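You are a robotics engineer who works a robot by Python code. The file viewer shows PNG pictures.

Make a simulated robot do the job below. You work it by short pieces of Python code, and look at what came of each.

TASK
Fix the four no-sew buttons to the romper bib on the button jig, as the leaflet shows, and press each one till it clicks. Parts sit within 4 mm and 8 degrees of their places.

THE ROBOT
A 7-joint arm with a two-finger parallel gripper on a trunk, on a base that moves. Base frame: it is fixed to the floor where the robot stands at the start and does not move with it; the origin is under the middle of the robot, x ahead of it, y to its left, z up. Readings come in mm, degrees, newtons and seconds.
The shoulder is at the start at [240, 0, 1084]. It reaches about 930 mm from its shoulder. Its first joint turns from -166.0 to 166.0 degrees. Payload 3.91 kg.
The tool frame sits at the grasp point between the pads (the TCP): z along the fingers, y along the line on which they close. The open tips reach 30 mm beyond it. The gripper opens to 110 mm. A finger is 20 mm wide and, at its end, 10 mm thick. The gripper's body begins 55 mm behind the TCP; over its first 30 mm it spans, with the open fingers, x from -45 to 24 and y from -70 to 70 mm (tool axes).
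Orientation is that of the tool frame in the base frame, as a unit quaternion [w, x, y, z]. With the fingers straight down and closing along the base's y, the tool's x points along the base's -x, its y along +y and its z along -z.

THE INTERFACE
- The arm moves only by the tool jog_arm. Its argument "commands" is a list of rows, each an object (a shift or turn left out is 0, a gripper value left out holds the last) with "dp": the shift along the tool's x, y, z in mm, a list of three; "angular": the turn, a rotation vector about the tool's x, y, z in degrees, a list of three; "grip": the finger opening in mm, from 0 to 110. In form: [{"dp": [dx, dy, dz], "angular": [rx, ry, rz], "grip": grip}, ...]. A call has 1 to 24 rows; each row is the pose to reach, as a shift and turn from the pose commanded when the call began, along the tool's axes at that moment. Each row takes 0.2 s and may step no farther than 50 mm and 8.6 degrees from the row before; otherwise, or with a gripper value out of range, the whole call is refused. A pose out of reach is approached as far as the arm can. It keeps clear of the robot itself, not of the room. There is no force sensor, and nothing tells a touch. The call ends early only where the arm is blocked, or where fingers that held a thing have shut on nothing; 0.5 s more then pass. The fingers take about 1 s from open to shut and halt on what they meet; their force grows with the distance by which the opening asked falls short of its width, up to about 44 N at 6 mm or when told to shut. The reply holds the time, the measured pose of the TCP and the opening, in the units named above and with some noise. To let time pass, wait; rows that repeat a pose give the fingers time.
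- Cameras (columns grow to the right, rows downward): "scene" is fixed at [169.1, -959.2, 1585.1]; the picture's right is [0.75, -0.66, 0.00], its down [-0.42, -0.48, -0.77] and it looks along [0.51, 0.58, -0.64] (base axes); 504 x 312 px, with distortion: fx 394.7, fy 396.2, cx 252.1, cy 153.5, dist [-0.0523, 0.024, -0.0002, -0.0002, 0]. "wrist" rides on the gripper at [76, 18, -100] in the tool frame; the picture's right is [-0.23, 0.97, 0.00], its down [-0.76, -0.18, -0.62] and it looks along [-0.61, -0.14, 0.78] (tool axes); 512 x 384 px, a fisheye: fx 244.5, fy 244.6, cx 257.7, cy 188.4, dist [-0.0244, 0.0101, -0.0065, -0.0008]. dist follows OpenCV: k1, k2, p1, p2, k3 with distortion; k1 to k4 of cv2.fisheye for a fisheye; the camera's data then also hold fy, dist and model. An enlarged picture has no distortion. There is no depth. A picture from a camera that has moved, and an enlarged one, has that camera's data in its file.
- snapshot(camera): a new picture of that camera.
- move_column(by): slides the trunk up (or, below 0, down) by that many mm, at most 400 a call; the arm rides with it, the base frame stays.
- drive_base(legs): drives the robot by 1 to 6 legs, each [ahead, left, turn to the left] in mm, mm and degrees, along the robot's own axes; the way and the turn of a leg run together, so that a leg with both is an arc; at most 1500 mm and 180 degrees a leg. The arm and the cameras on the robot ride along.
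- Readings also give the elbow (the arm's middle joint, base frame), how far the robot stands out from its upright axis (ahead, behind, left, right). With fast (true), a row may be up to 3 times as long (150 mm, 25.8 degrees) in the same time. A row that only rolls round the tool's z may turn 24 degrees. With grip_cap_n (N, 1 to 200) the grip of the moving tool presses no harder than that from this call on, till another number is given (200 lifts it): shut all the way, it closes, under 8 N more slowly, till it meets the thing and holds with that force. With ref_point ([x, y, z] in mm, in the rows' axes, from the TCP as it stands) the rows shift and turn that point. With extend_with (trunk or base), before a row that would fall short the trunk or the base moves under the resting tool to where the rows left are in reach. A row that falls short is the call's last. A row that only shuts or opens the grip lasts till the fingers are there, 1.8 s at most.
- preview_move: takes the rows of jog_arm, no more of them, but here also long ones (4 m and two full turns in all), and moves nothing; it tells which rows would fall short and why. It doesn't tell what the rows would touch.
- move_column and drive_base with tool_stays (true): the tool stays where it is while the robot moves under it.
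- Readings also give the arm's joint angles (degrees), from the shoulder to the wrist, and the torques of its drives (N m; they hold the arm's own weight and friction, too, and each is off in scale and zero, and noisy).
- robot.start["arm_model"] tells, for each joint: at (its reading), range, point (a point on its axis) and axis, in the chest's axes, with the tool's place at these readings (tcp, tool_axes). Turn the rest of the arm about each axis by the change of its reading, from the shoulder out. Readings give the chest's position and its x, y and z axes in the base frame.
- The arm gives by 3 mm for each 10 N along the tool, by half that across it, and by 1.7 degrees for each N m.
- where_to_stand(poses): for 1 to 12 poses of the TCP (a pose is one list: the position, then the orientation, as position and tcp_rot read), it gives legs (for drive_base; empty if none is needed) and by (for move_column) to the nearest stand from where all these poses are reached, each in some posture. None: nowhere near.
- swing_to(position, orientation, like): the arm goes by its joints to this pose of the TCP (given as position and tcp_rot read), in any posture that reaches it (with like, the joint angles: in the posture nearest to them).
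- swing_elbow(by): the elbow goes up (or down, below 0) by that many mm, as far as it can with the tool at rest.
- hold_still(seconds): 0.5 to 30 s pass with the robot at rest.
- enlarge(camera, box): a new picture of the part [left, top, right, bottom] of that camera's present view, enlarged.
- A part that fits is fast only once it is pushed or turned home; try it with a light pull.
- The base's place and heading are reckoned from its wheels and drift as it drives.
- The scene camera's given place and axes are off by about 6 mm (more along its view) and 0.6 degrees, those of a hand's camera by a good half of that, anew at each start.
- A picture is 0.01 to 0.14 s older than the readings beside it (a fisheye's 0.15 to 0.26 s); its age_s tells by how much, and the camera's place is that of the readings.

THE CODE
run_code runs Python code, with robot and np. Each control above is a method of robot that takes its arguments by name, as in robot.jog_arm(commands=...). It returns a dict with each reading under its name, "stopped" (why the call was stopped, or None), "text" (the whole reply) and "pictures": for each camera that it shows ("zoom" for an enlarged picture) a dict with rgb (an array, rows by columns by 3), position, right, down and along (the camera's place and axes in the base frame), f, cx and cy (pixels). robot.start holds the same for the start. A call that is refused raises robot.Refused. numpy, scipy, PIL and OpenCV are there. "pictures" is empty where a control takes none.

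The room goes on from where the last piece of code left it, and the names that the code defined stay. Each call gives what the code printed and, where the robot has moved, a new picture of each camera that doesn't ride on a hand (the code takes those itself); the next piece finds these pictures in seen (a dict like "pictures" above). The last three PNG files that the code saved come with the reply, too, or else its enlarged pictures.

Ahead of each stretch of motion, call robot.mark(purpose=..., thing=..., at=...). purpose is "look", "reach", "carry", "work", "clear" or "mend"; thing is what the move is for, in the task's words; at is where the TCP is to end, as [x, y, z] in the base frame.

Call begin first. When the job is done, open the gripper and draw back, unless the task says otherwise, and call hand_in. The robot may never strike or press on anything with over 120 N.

Request:
begin()

```text
The code runs in /workdir/runs/start0.
clock: 0.0
position: [499.9, -243.8, 1150.7]
tcp_rot: [0.0, 0.0, 1.0, 0.0]
grip_width: 109.8
joint angles: [-20.0, 109.8, 57.6, 114.7, 56.9, 108.5, 74.0]
joint torques: [-0.3, 12.69, -7.45, -3.93, -0.08, 0.04, -0.01]
elbow: [563.5, 85.9, 1222.6]
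trunk travel left (down, up): [-599.0, 84.0]
robot x, y, heading: [2.0, -0.5, -0.1]
stands out: [635.0, 340.0, 340.0, 340.0]
chest position: [141.2, 0.3, 1082.1]
chest axes: [[1.0, 0.0, 0.0], [0.0, 1.0, 0.0], [0.0, 0.0, 1.0]]
at 0 s; pictures: scene
```

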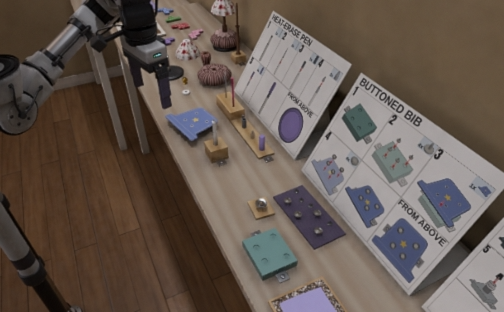

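```python
print(robot.start.keys())
for k,v in robot.start.items():
    if k not in('pictures','text'): print(k,v)
from PIL import Image
def sv(p,name): Image.fromarray(p['rgb']).save(name)
r=robot.enlarge(camera='scene',box=[300,65,504,300]); sv(r['pictures']['zoom'],'a.png'); print(r['pictures']['zoom']['rgb'].shape)
r=robot.enlarge(camera='scene',box=[230,175,350,290]); sv(r['pictures']['zoom'],'b.png')
r=robot.snapshot(camera='wrist'); sv(r['pictures']['wrist'],'c.png')
print({k:v for k,v in r['pictures']['wrist'].items() if k!='rgb'})
```

```text
dict_keys(['stopped', 'text', 'clock', 'position', 'tcp_rot', 'grip_width', 'joint angles', 'joint torques', 'elbow', 'trunk travel left (down, up)', 'robot x, y, heading', 'stands out', 'chest position', 'chest axes', 'pictures', 'arm_model'])
stopped None
clock 0.0
position [499.9, -243.8, 1150.7]
tcp_rot [0.0, 0.0, 1.0, 0.0]
grip_width 109.8
joint angles [-20.0, 109.8, 57.6, 114.7, 56.9, 108.5, 74.0]
joint torques [-0.3, 12.69, -7.45, -3.93, -0.08, 0.04, -0.01]
elbow [563.5, 85.9, 1222.6]
trunk travel left (down, up) [-599.0, 84.0]
robot x, y, heading [2.0, -0.5, -0.1]
stands out [635.0, 340.0, 340.0, 340.0]
chest position [141.2, 0.3, 1082.1]
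chest axes [[1.0, 0.0, 0.0], [0.0, 1.0, 0.0], [0.0, 0.0, 1.0]]
arm_model {'at': [-19.99, 109.77, 57.56, 114.65, 56.88, 108.51, 74.01], 'range': [[-164.0, 164.0], [-66.0, 124.0], [-147.0, 147.0], [2.0, 147.0], [-164.0, 164.0], [-115.0, 115.0], [-172.0, 172.0]], 'point': [[100.0, 0.0, 100.0], [100.0, 0.0, 0.0], [195.5, 34.7, 36.5], [422.5, 85.6, 139.6], [422.5, -21.6, 194.4], [358.4, -244.7, 272.2], [358.4, -244.7, 202.2]], 'axis': [[0.0, 0.0, -1.0], [0.3418, -0.9398, 0.0], [0.8844, 0.3217, 0.3382], [0.4516, -0.4066, -0.7942], [-0.2617, -0.9113, 0.3177], [0.9612, -0.276, -0.0001], [-0.0002, -0.0003, -1.0]], 'slides': [False, False, False, False, False, False, False], 'tcp': [358.4, -244.8, 67.2], 'tool_axes': [[-1.0, 0.0006, 0.0002], [0.0006, 1.0, -0.0003], [-0.0002, -0.0003, -1.0]]}
(313, 504, 3)
{'position': array([ 421.7, -226.4, 1250.9]), 'right': array([2.285e-01, 9.735e-01, 4.000e-04]), 'down': array([ 0.7622, -0.1791,  0.622 ]), 'along': array([ 0.6057, -0.1419, -0.783 ]), 'f': 244.5, 'cx': 257.7, 'cy': 188.4, 'fy': 244.6, 'dist': array([-0.0244,  0.0101, -0.0065, -0.0008]), 'model': 'fisheye', 'age_s': 0.249}
at 0 s; pictures: a.png, b.png, c.png
```

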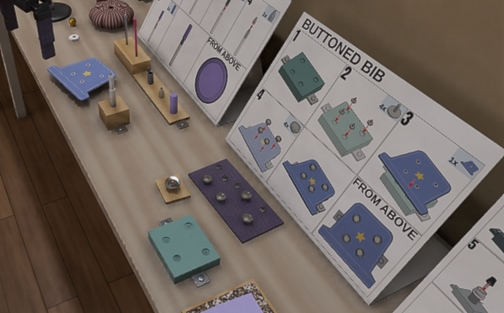

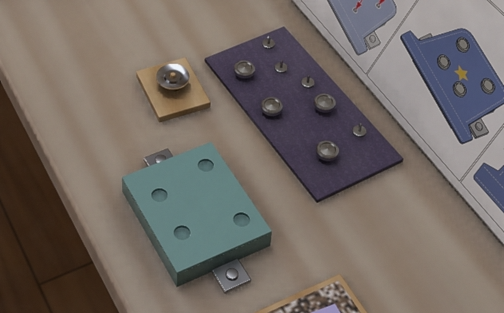

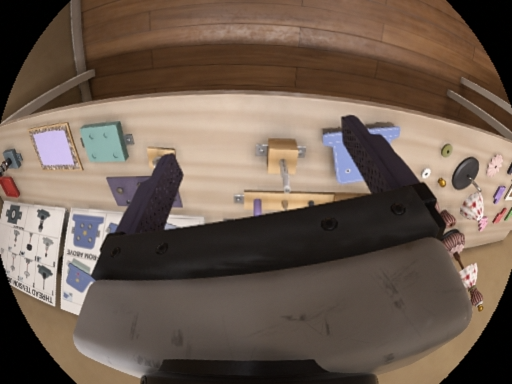

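```python
def zoom(cam,box,name=None,scale=2):
    r=robot.enlarge(camera=cam,box=box); p=r['pictures']['zoom']
    if name:
        im=Image.fromarray(p['rgb']); im=im.resize((im.width*scale,im.height*scale),Image.LANCZOS); im.save(name)
    return p
zoom('scene',[335,90,445,190],'a.png')
zoom('scene',[405,140,504,240],'b.png')
zoom('scene',[300,125,400,230],'c.png')
```

```text
at 0 s; pictures: a.png, b.png, c.png
```

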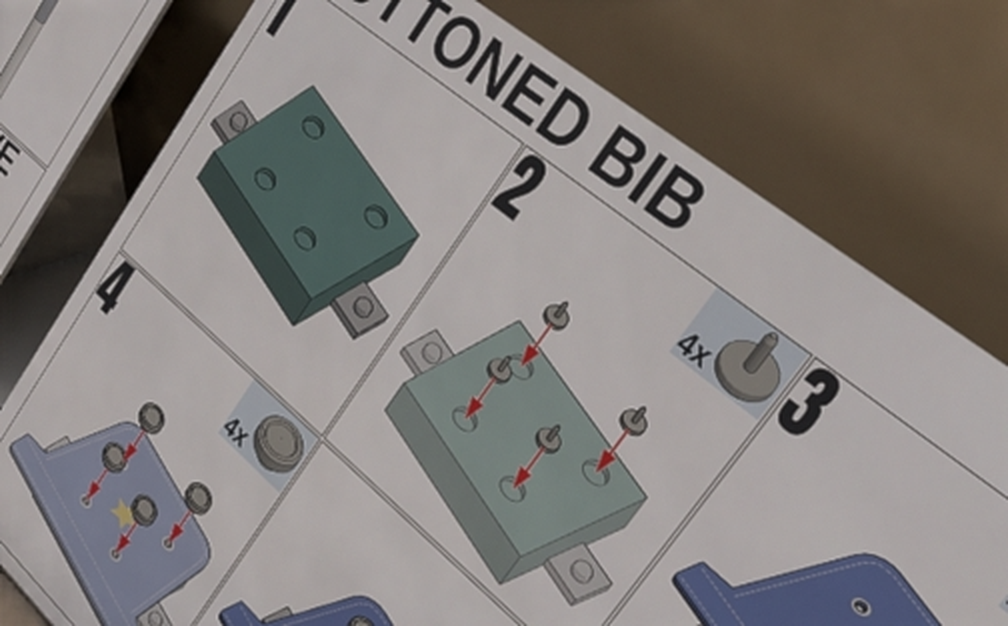

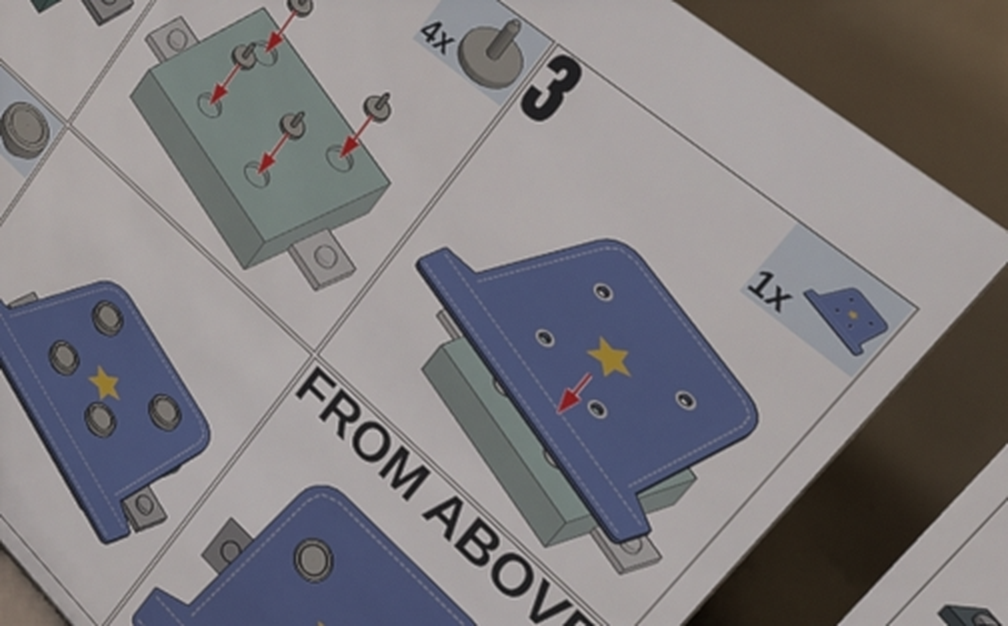

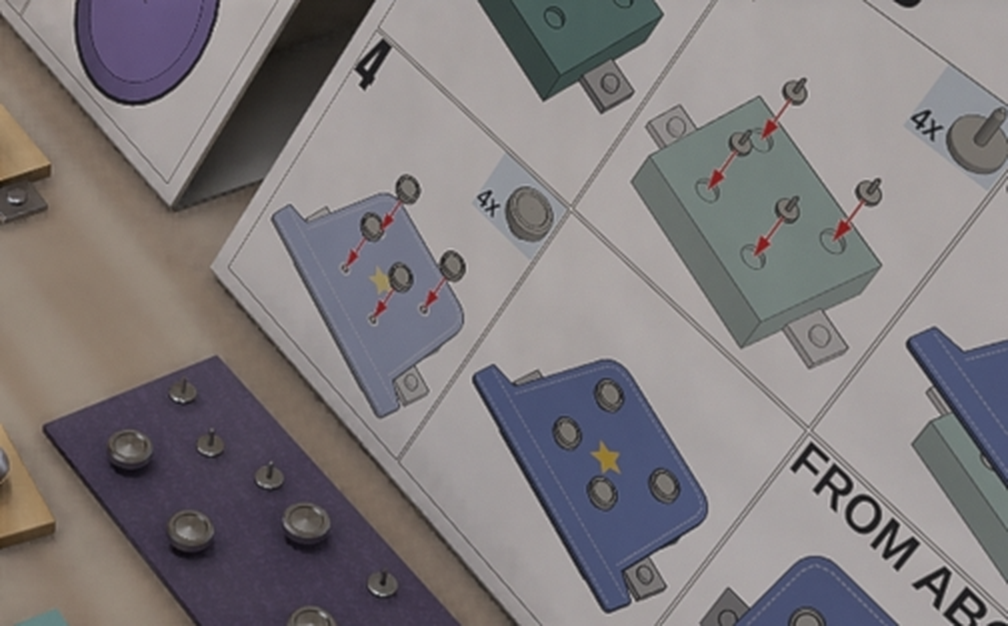

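```python
zoom('scene',[268,182,352,250],'a.png')
zoom('scene',[150,98,234,150],'b.png')
zoom('scene',[228,222,312,284],'c.png')
```

```text
at 0 s; pictures: a.png, b.png, c.png
```

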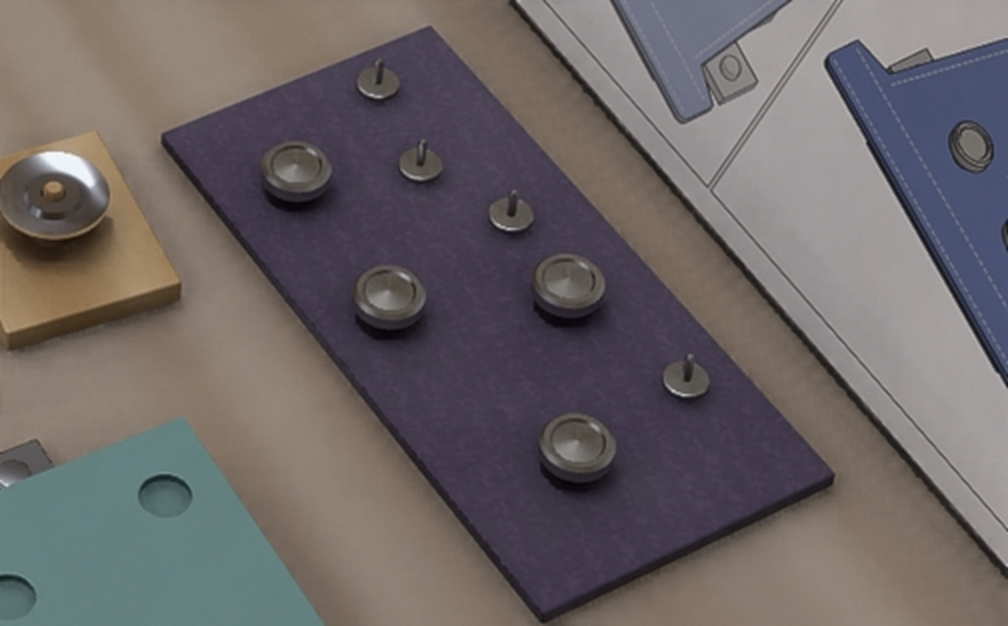

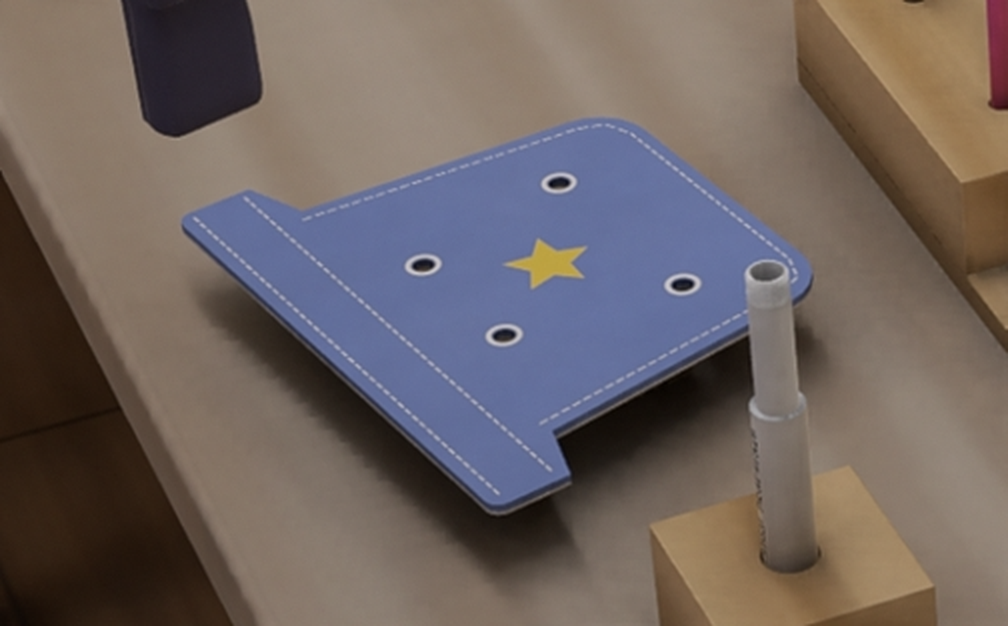

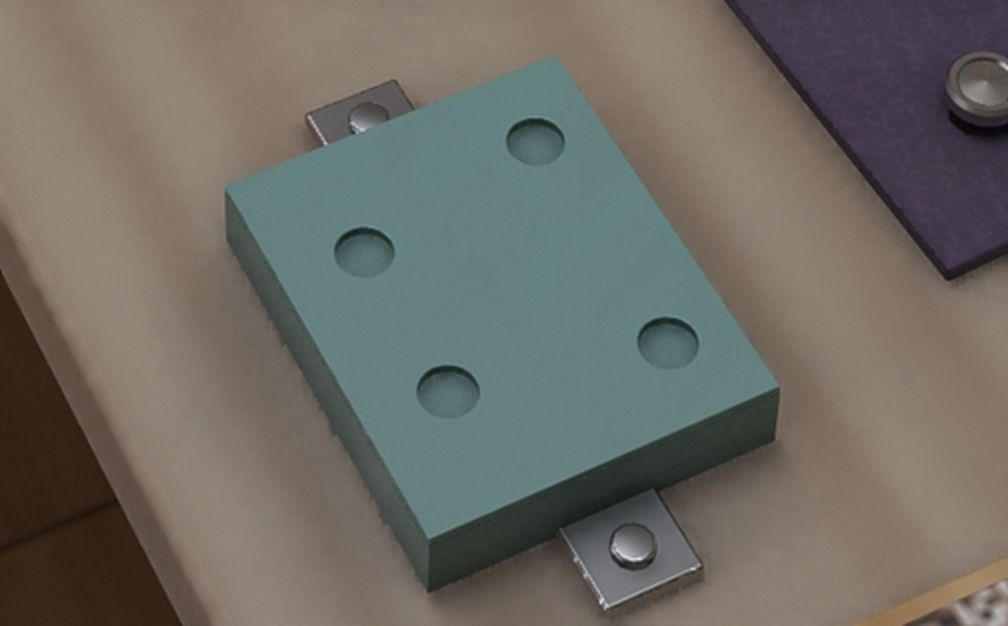

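```python
zoom('scene',[350,205,454,290],'a.png')
zoom('wrist',[310,110,410,190],'b.png')
zoom('wrist',[70,110,200,215],'c.png')
```

```text
at 0 s; pictures: a.png, b.png, c.png
```

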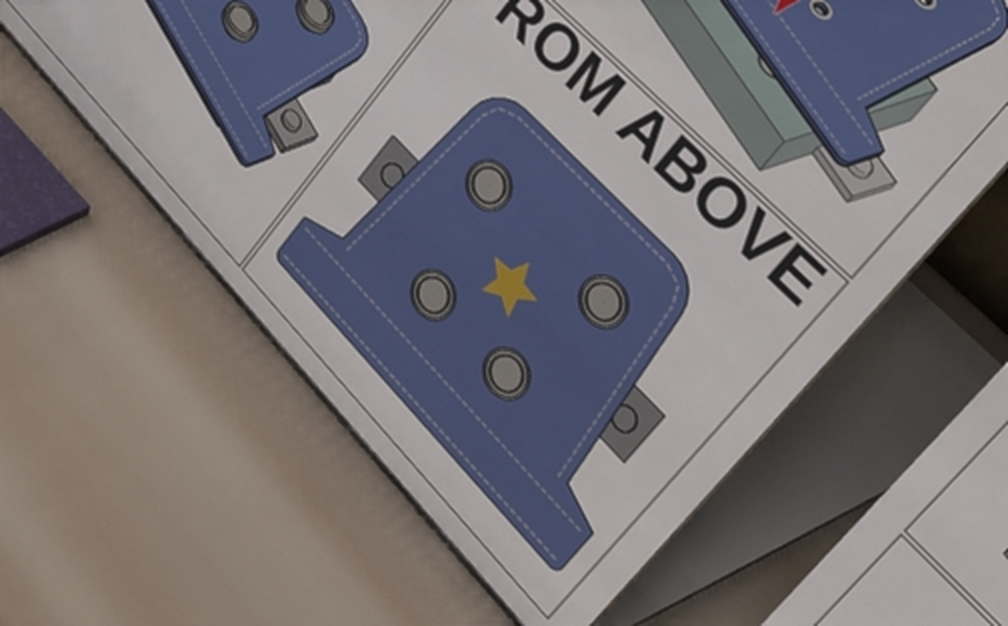

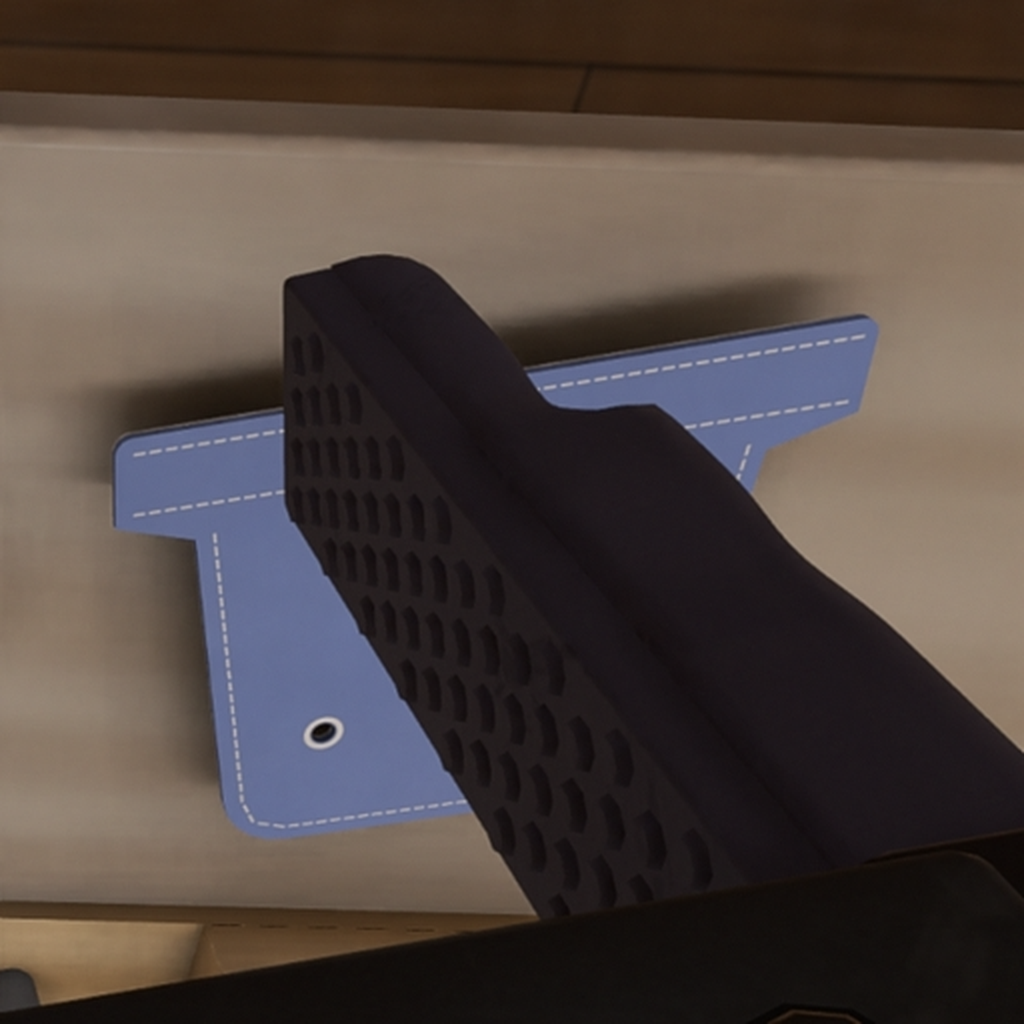

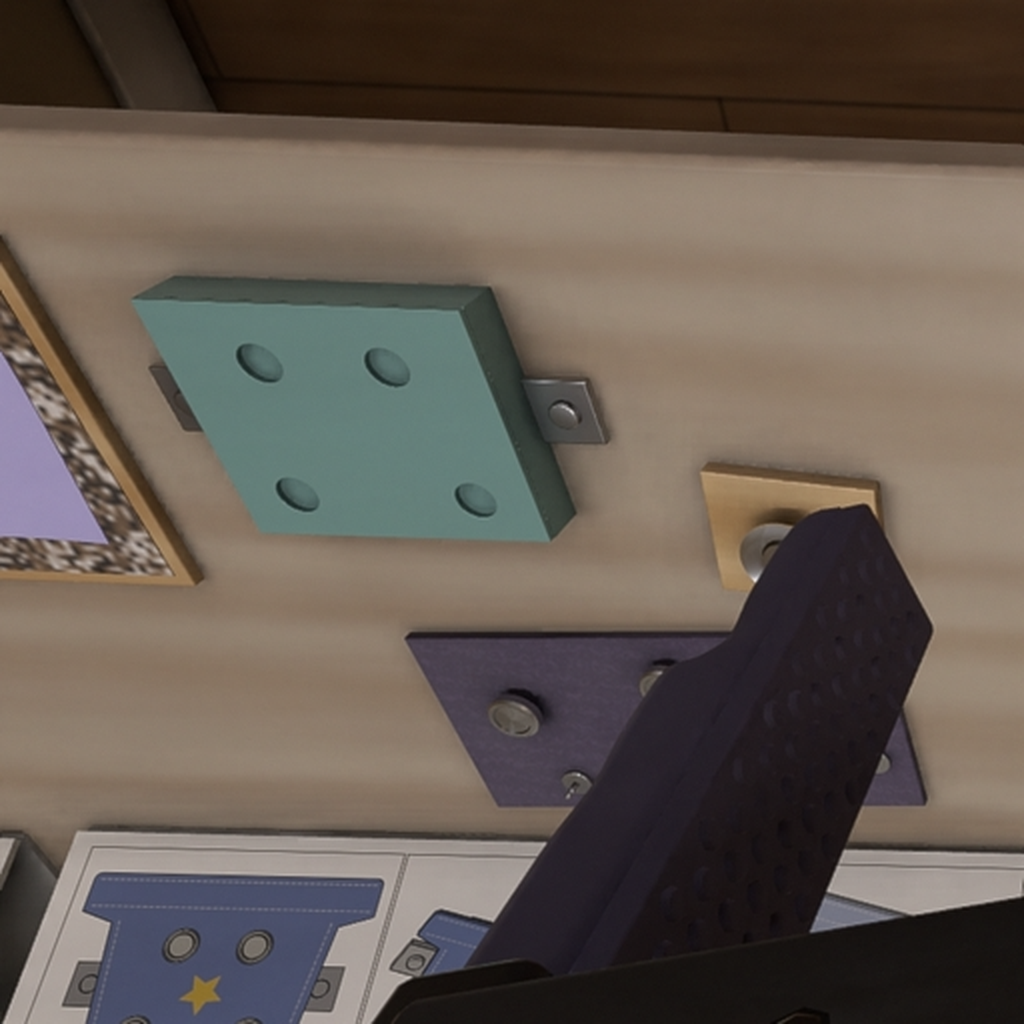

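```python
import cv2
from scipy.spatial.transform import Rotation as Rot
np.set_printoptions(precision=2,suppress=True)
def ray(p,u,v,scale=2):
    u=(u+0.5)/scale-0.5; v=(v+0.5)/scale-0.5
    x=(u-p['cx'])/p['f']; y=(v-p['cy'])/p.get('fy',p['f'])
    if 'dist' in p and p['dist'] is not None:
        K=np.array([[p['f'],0,p['cx']],[0,p.get('fy',p['f']),p['cy']],[0,0,1.]])
        pt=np.array([[[u,v]]],float)
        if p.get('model')=='fisheye': x,y=cv2.fisheye.undistortPoints(pt,K,np.array(p['dist'],float))[0,0]
        else: x,y=cv2.undistortPoints(pt,K,np.array(p['dist'],float))[0,0]
    d=x*np.array(p['right'])+y*np.array(p['down'])+np.array(p['along'])
    return np.array(p['position'],float),d/np.linalg.norm(d)
def tri(rays):
    A=np.zeros((3,3));b=np.zeros(3)
    for o,d in rays:
        M=np.eye(3)-np.outer(d,d);A+=M;b+=M@o
    X=np.linalg.solve(A,b)
    return X,np.array([np.linalg.norm(np.cross(X-o,d)) for o,d in rays])
def onz(r,z):
    o,d=r; return o+d*(z-o[2])/d[2]
def proj(p,X,scale=2):
    q=np.array(X,float)-p['position']; x,y,z=q@p['right'],q@p['down'],q@p['along']
    x/=z;y/=z
    if 'dist' in p and p['dist'] is not None:
        k=p['dist']
        if p.get('model')=='fisheye':
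            r=np.hypot(x,y);t=np.arctan(r);td=t*(1+k[0]*t**2+k[1]*t**4+k[2]*t**6+k[3]*t**8); x*=td/r;y*=td/r
        else:
            r2=x*x+y*y; s=1+k[0]*r2+k[1]*r2*r2+k[4]*r2**3
            x,y=x*s+2*k[2]*x*y+k[3]*(r2+2*x*x),y*s+k[2]*(r2+2*y*y)+2*k[3]*x*y
    u=x*p['f']+p['cx'];v=y*p.get('fy',p['f'])+p['cy']
    return np.array([(u+0.5)*scale-0.5,(v+0.5)*scale-0.5])
S_mat=zoom('scene',[268,182,352,250]);S_bib=zoom('scene',[150,98,234,150]);S_jig=zoom('scene',[228,222,312,284])
W_bib=zoom('wrist',[310,110,410,190]);W_jig=zoom('wrist',[70,110,200,215])
print({k:v for k,v in S_jig.items() if k!='rgb'});print({k:v for k,v in W_jig.items() if k!='rgb'})
for n,a,b in [('h far L',(535,141),(476,499)),('h near L',(364,251),(387,366)),('h near R',(448,391),(260,362)),('h far R',(668,342),(297,494)),
  ('c nearL',(226,187),(462,310)),('c nearR',(429,540),(134,297)),('c farR',(779,386),(260,532)),('c farL',(554,56),(552,541)),('c nearL bot',(227,240),(491,288))]:
    print(n,*tri([ray(S_jig,*a),ray(W_jig,*b)]))
for n,a,b in [('mat nearR',(543,612),(406,636)),('mat farR',(833,476),(499,806)),('mat farL',(430,26),(925,804)),('cap',(577,443),(514,716)),('tack',(686,379),(576,783))]:
    print(n,*tri([ray(S_mat,*a),ray(W_jig,*b)]))
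for n,a,b in [('bib hole',(682,284),(323,732)),('st',(498,492),(134,455)),('st',(551,470),(134,515)),('st',(195,218),(864,336)),('st',(245,198),(848,402))]:
    print(n,*tri([ray(S_bib,*a),ray(W_bib,*b)]))
```

```text
{'position': array([ 169.1, -959.2, 1585.1]), 'right': array([ 0.75, -0.66,  0.  ]), 'down': array([-0.42, -0.48, -0.77]), 'along': array([ 0.51,  0.58, -0.64]), 'f': 1974.0, 'cx': 161.7, 'cy': -342.2, 'age_s': 0.118}
{'position': array([ 421.7, -226.4, 1250.9]), 'right': array([0.23, 0.97, 0.  ]), 'down': array([ 0.76, -0.18,  0.62]), 'along': array([ 0.61, -0.14, -0.78]), 'f': 642.4, 'cx': 667.1, 'cy': 350.2, 'age_s': 0.249}
h far L [ 573.1  -562.03  867.62] [6.1 6.1]
h near L [ 524.18 -558.81  867.72] [5.78 5.78]
h near R [ 513.9  -597.52  867.16] [5.72 5.72]
h far R [ 557.51 -620.15  867.47] [6.07 6.07]
c nearL [ 513.46 -524.58  866.64] [5.39 5.39]
c nearR [ 487.18 -620.87  865.82] [5.61 5.61]
c farR [ 567.52 -643.7   867.23] [6.1 6.1]
c farL [ 593.75 -547.01  867.23] [5.91 5.91]
c nearL bot [ 513.19 -524.96  848.28] [5.23 5.23]
mat nearR [ 626.5  -640.75  851.44] [6.93 6.93]
mat farR [ 713.35 -661.65  851.5 ] [6.84 6.84]
mat farL [ 754.13 -483.07  852.34] [7.42 7.42]
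cap [ 665.74 -615.89  860.6 ] [7.12 7.12]
tack [ 706.69 -618.16  855.28] [7.04 7.04]
bib hole [ 716.36 -112.72  877.64] [6.38 6.38]
st [ 630.62 -154.25  879.06] [5.47 5.47]
st [ 645.92 -154.7   878.09] [5.61 5.61]
st [635.3   -8.49 883.18] [5.12 5.12]
st [650.6   -8.37 882.3 ] [5.24 5.24]
at 0 s; pictures: 016_zoom.png, 017_zoom.png, 018_zoom.png
```

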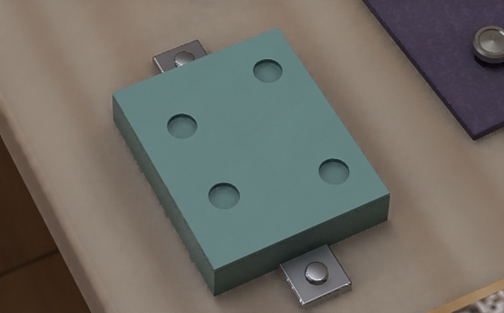

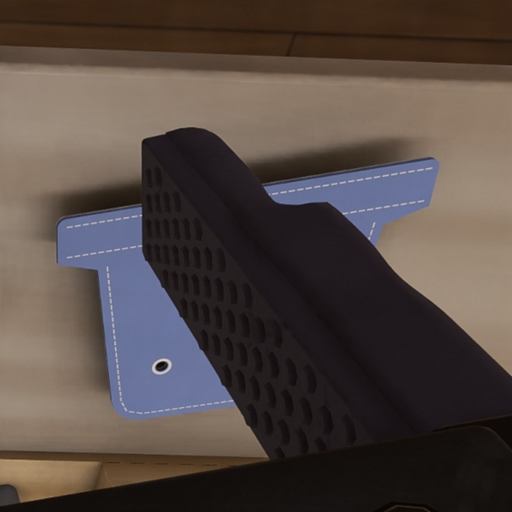

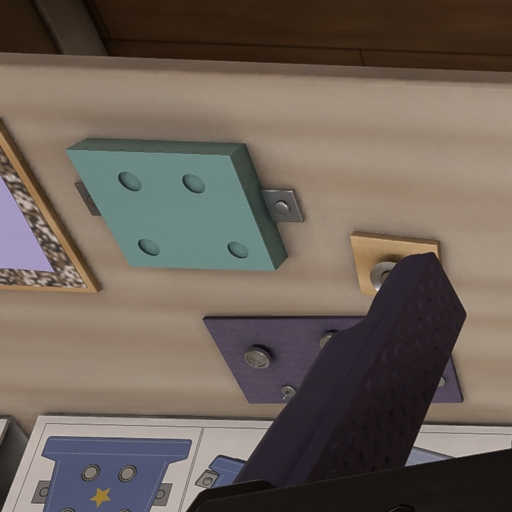

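```python
def ortho(p,c,z,half,res=0.2,name=None,ang=0):
    n=int(2*half/res); g=(np.arange(n)-n/2+.5)*res
    a=np.radians(ang); ex=np.array([np.cos(a),np.sin(a)]); ey=np.array([-np.sin(a),np.cos(a)])
    A,B=np.meshgrid(-g,-g,indexing='ij')
    X=np.stack([c[0]+A*ex[0]+B*ey[0],c[1]+A*ex[1]+B*ey[1],np.full_like(A,z)],-1)-p['position']
    zz=X@p['along'];u=X@p['right']/zz*p['f']+p['cx'];v=X@p['down']/zz*p['f']+p['cy']
    im=cv2.remap(p['rgb'],u.astype('f4'),v.astype('f4'),cv2.INTER_CUBIC)
    if name: Image.fromarray(im).save(name)
    return im
ortho(S_bib,(680,-80),880,100,name='a.png')
for a in [(559,182),(423,264),(504,334),(682,284)]: print(onz(ray(S_bib,*a),880))
for a in [(535,141),(364,251),(448,391),(668,342)]: print(onz(ray(S_jig,*a),870))
S_g0=zoom('scene',[110,40,200,115],'b.png')
zoom('wrist',[110,90,400,250],'c.png');
```

```text
[725.76 -51.09 880.  ]
[677.06 -59.25 880.  ]
[675.22 -99.07 880.  ]
[ 722.62 -111.01  880.  ]
[ 578.7 -562.6  870. ]
[ 529.4  -559.83  870.  ]
[ 518.77 -598.84  870.  ]
[ 562.98 -620.88  870.  ]
at 0 s; pictures: a.png, b.png, c.png
```

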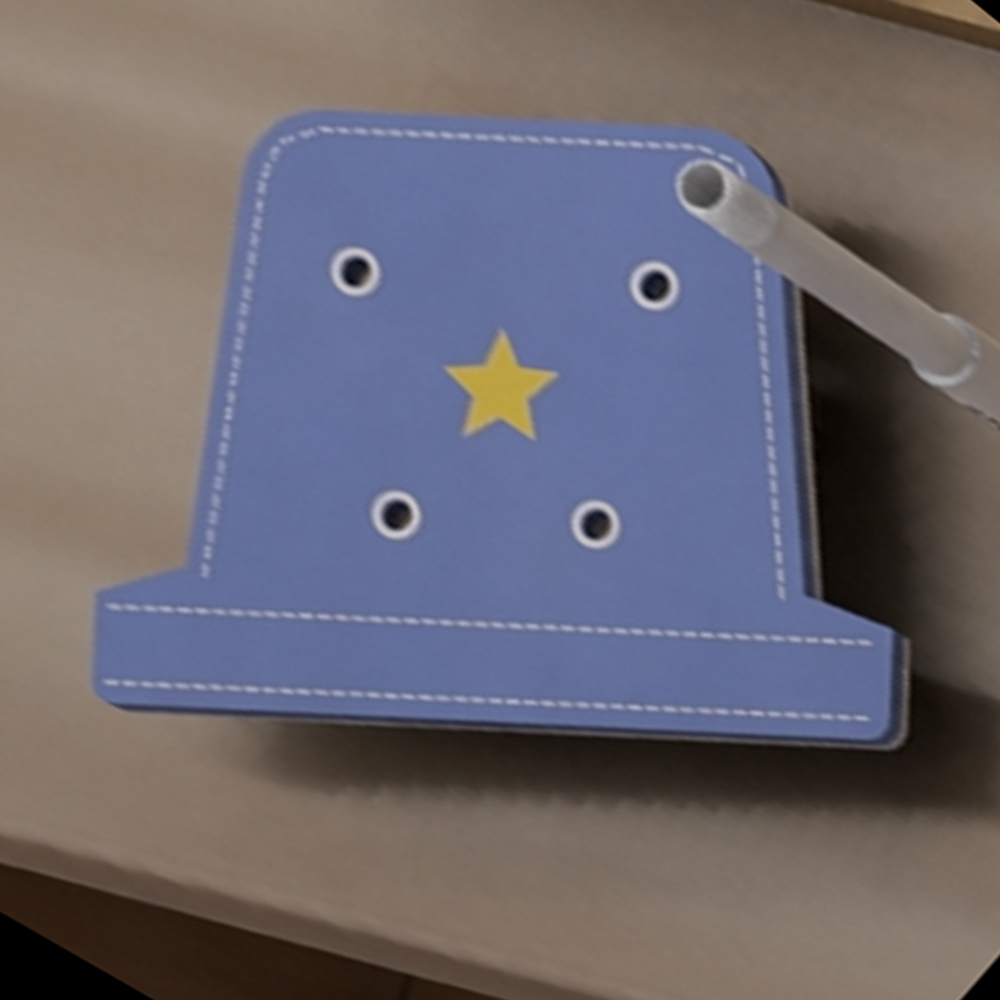

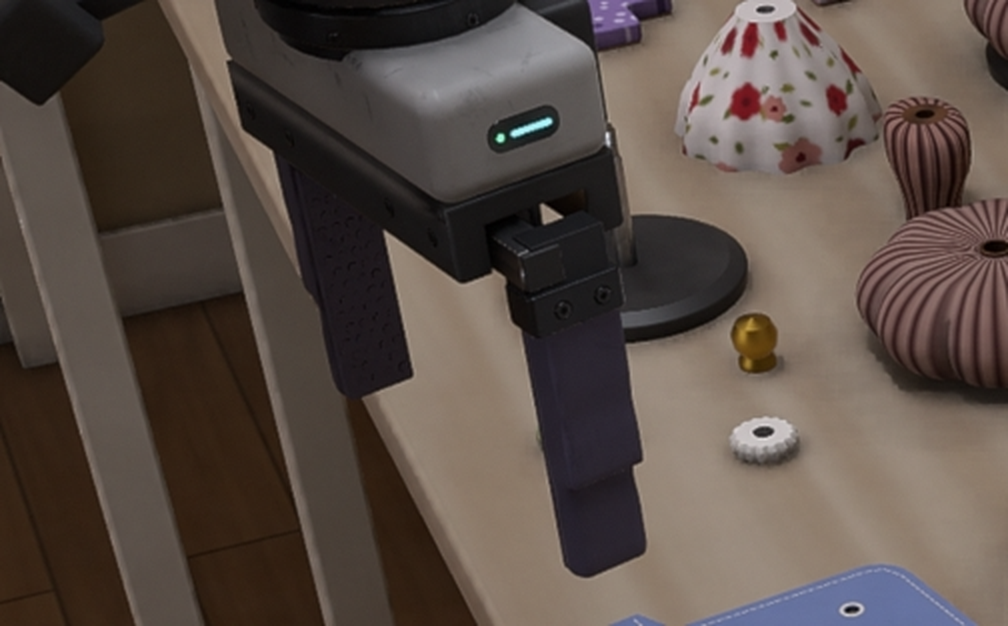

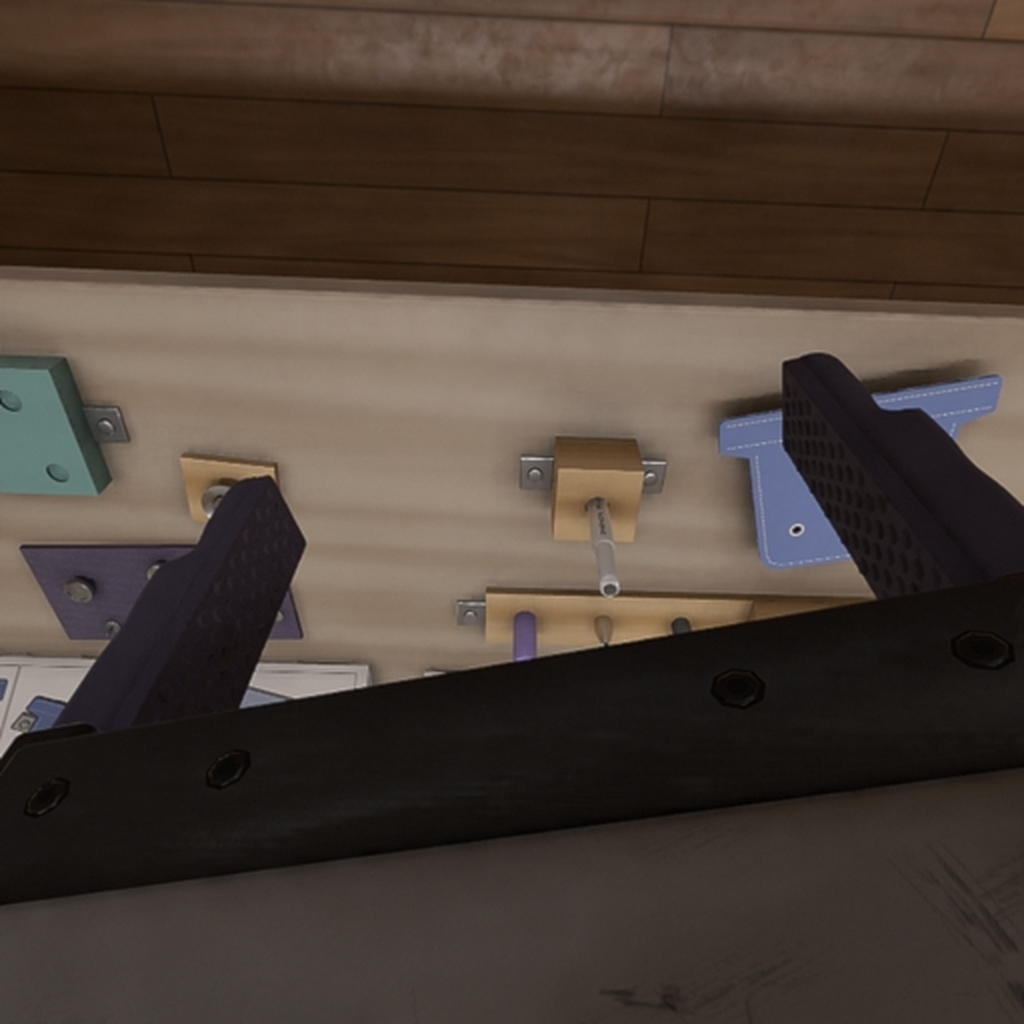

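```python
for i in range(5):
    r=robot.snapshot(camera='wrist'); p=r['pictures']['wrist']
    print(r.get('position'),r.get('tcp_rot'),r.get('grip_width'),r.get('robot x, y, heading'),r.get('clock'),list(p['position']),list(p['along']))
print(r['text'])
W0=p; S0=robot.snapshot(camera='scene')['pictures']['scene']
print({k:(list(v) if hasattr(v,'__len__') else v) for k,v in S0.items() if k!='rgb'})
for a in [(0,130),(245,620)]: print('edge',onz(ray(S_bib,*a),850))
for a in [(0,195),(210,620)]: print('edge',onz(ray(S_jig,*a),850))
for a in [(302,172),(409,295),(296,159),(237,85)]: print('leaf',onz(ray(S0,*a,scale=1),850))
Image.fromarray(S0['rgb']).resize((1512,936),Image.LANCZOS).save('a.png')
Image.fromarray(W0['rgb']).resize((1536,1152),Image.LANCZOS).save('b.png')
print(robot.start['text'])
print([m for m in dir(robot) if not m.startswith('_')])
```

```text
None None None None None [np.float64(421.7), np.float64(-226.4), np.float64(1250.9)] [np.float64(0.6057), np.float64(-0.1419), np.float64(-0.783)]
None None None None None [np.float64(421.7), np.float64(-226.4), np.float64(1250.9)] [np.float64(0.6057), np.float64(-0.1419), np.float64(-0.783)]
None None None None None [np.float64(421.7), np.float64(-226.4), np.float64(1250.9)] [np.float64(0.6057), np.float64(-0.1419), np.float64(-0.783)]
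None None None None None [np.float64(421.7), np.float64(-226.4), np.float64(1250.9)] [np.float64(0.6057), np.float64(-0.1419), np.float64(-0.783)]
None None None None None [np.float64(421.7), np.float64(-226.4), np.float64(1250.9)] [np.float64(0.6057), np.float64(-0.1419), np.float64(-0.783)]
taken
{'position': [np.float64(169.1), np.float64(-959.2), np.float64(1585.1)], 'right': [np.float64(0.7534), np.float64(-0.6576), np.float64(0.0)], 'down': [np.float64(-0.4203), np.float64(-0.4815), np.float64(-0.7691)], 'along': [np.float64(0.5057), np.float64(0.5794), np.float64(-0.6392)], 'f': 394.7, 'cx': 252.1, 'cy': 153.5, 'fy': 396.2, 'dist': [np.float64(-0.0523), np.float64(0.024), np.float64(-0.0002), np.float64(-0.0002), np.float64(0.0)], 'model': ['r', 'a', 'd', 'i', 'a', 'l'], 'age_s': 0.118}
edge [645.48 113.13 850.  ]
edge [ 579.89 -120.68  850.  ]
edge [ 486.87 -481.94  850.  ]
edge [ 453.16 -597.62  850.  ]
leaf [ 802.13 -443.47  850.  ]
leaf [ 695.5  -847.07  850.  ]
leaf [ 829.36 -394.19  850.  ]
leaf [967.52  40.2  850.  ]
clock: 0.0
position: [499.9, -243.8, 1150.7]
tcp_rot: [0.0, 0.0, 1.0, 0.0]
grip_width: 109.8
joint angles: [-20.0, 109.8, 57.6, 114.7, 56.9, 108.5, 74.0]
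joint torques: [-0.3, 12.69, -7.45, -3.93, -0.08, 0.04, -0.01]
elbow: [563.5, 85.9, 1222.6]
trunk travel left (down, up): [-599.0, 84.0]
robot x, y, heading: [2.0, -0.5, -0.1]
stands out: [635.0, 340.0, 340.0, 340.0]
chest position: [141.2, 0.3, 1082.1]
chest axes: [[1.0, 0.0, 0.0], [0.0, 1.0, 0.0], [0.0, 0.0, 1.0]]
['Refused', 'start']
at 0 s; pictures: a.png, b.png
```

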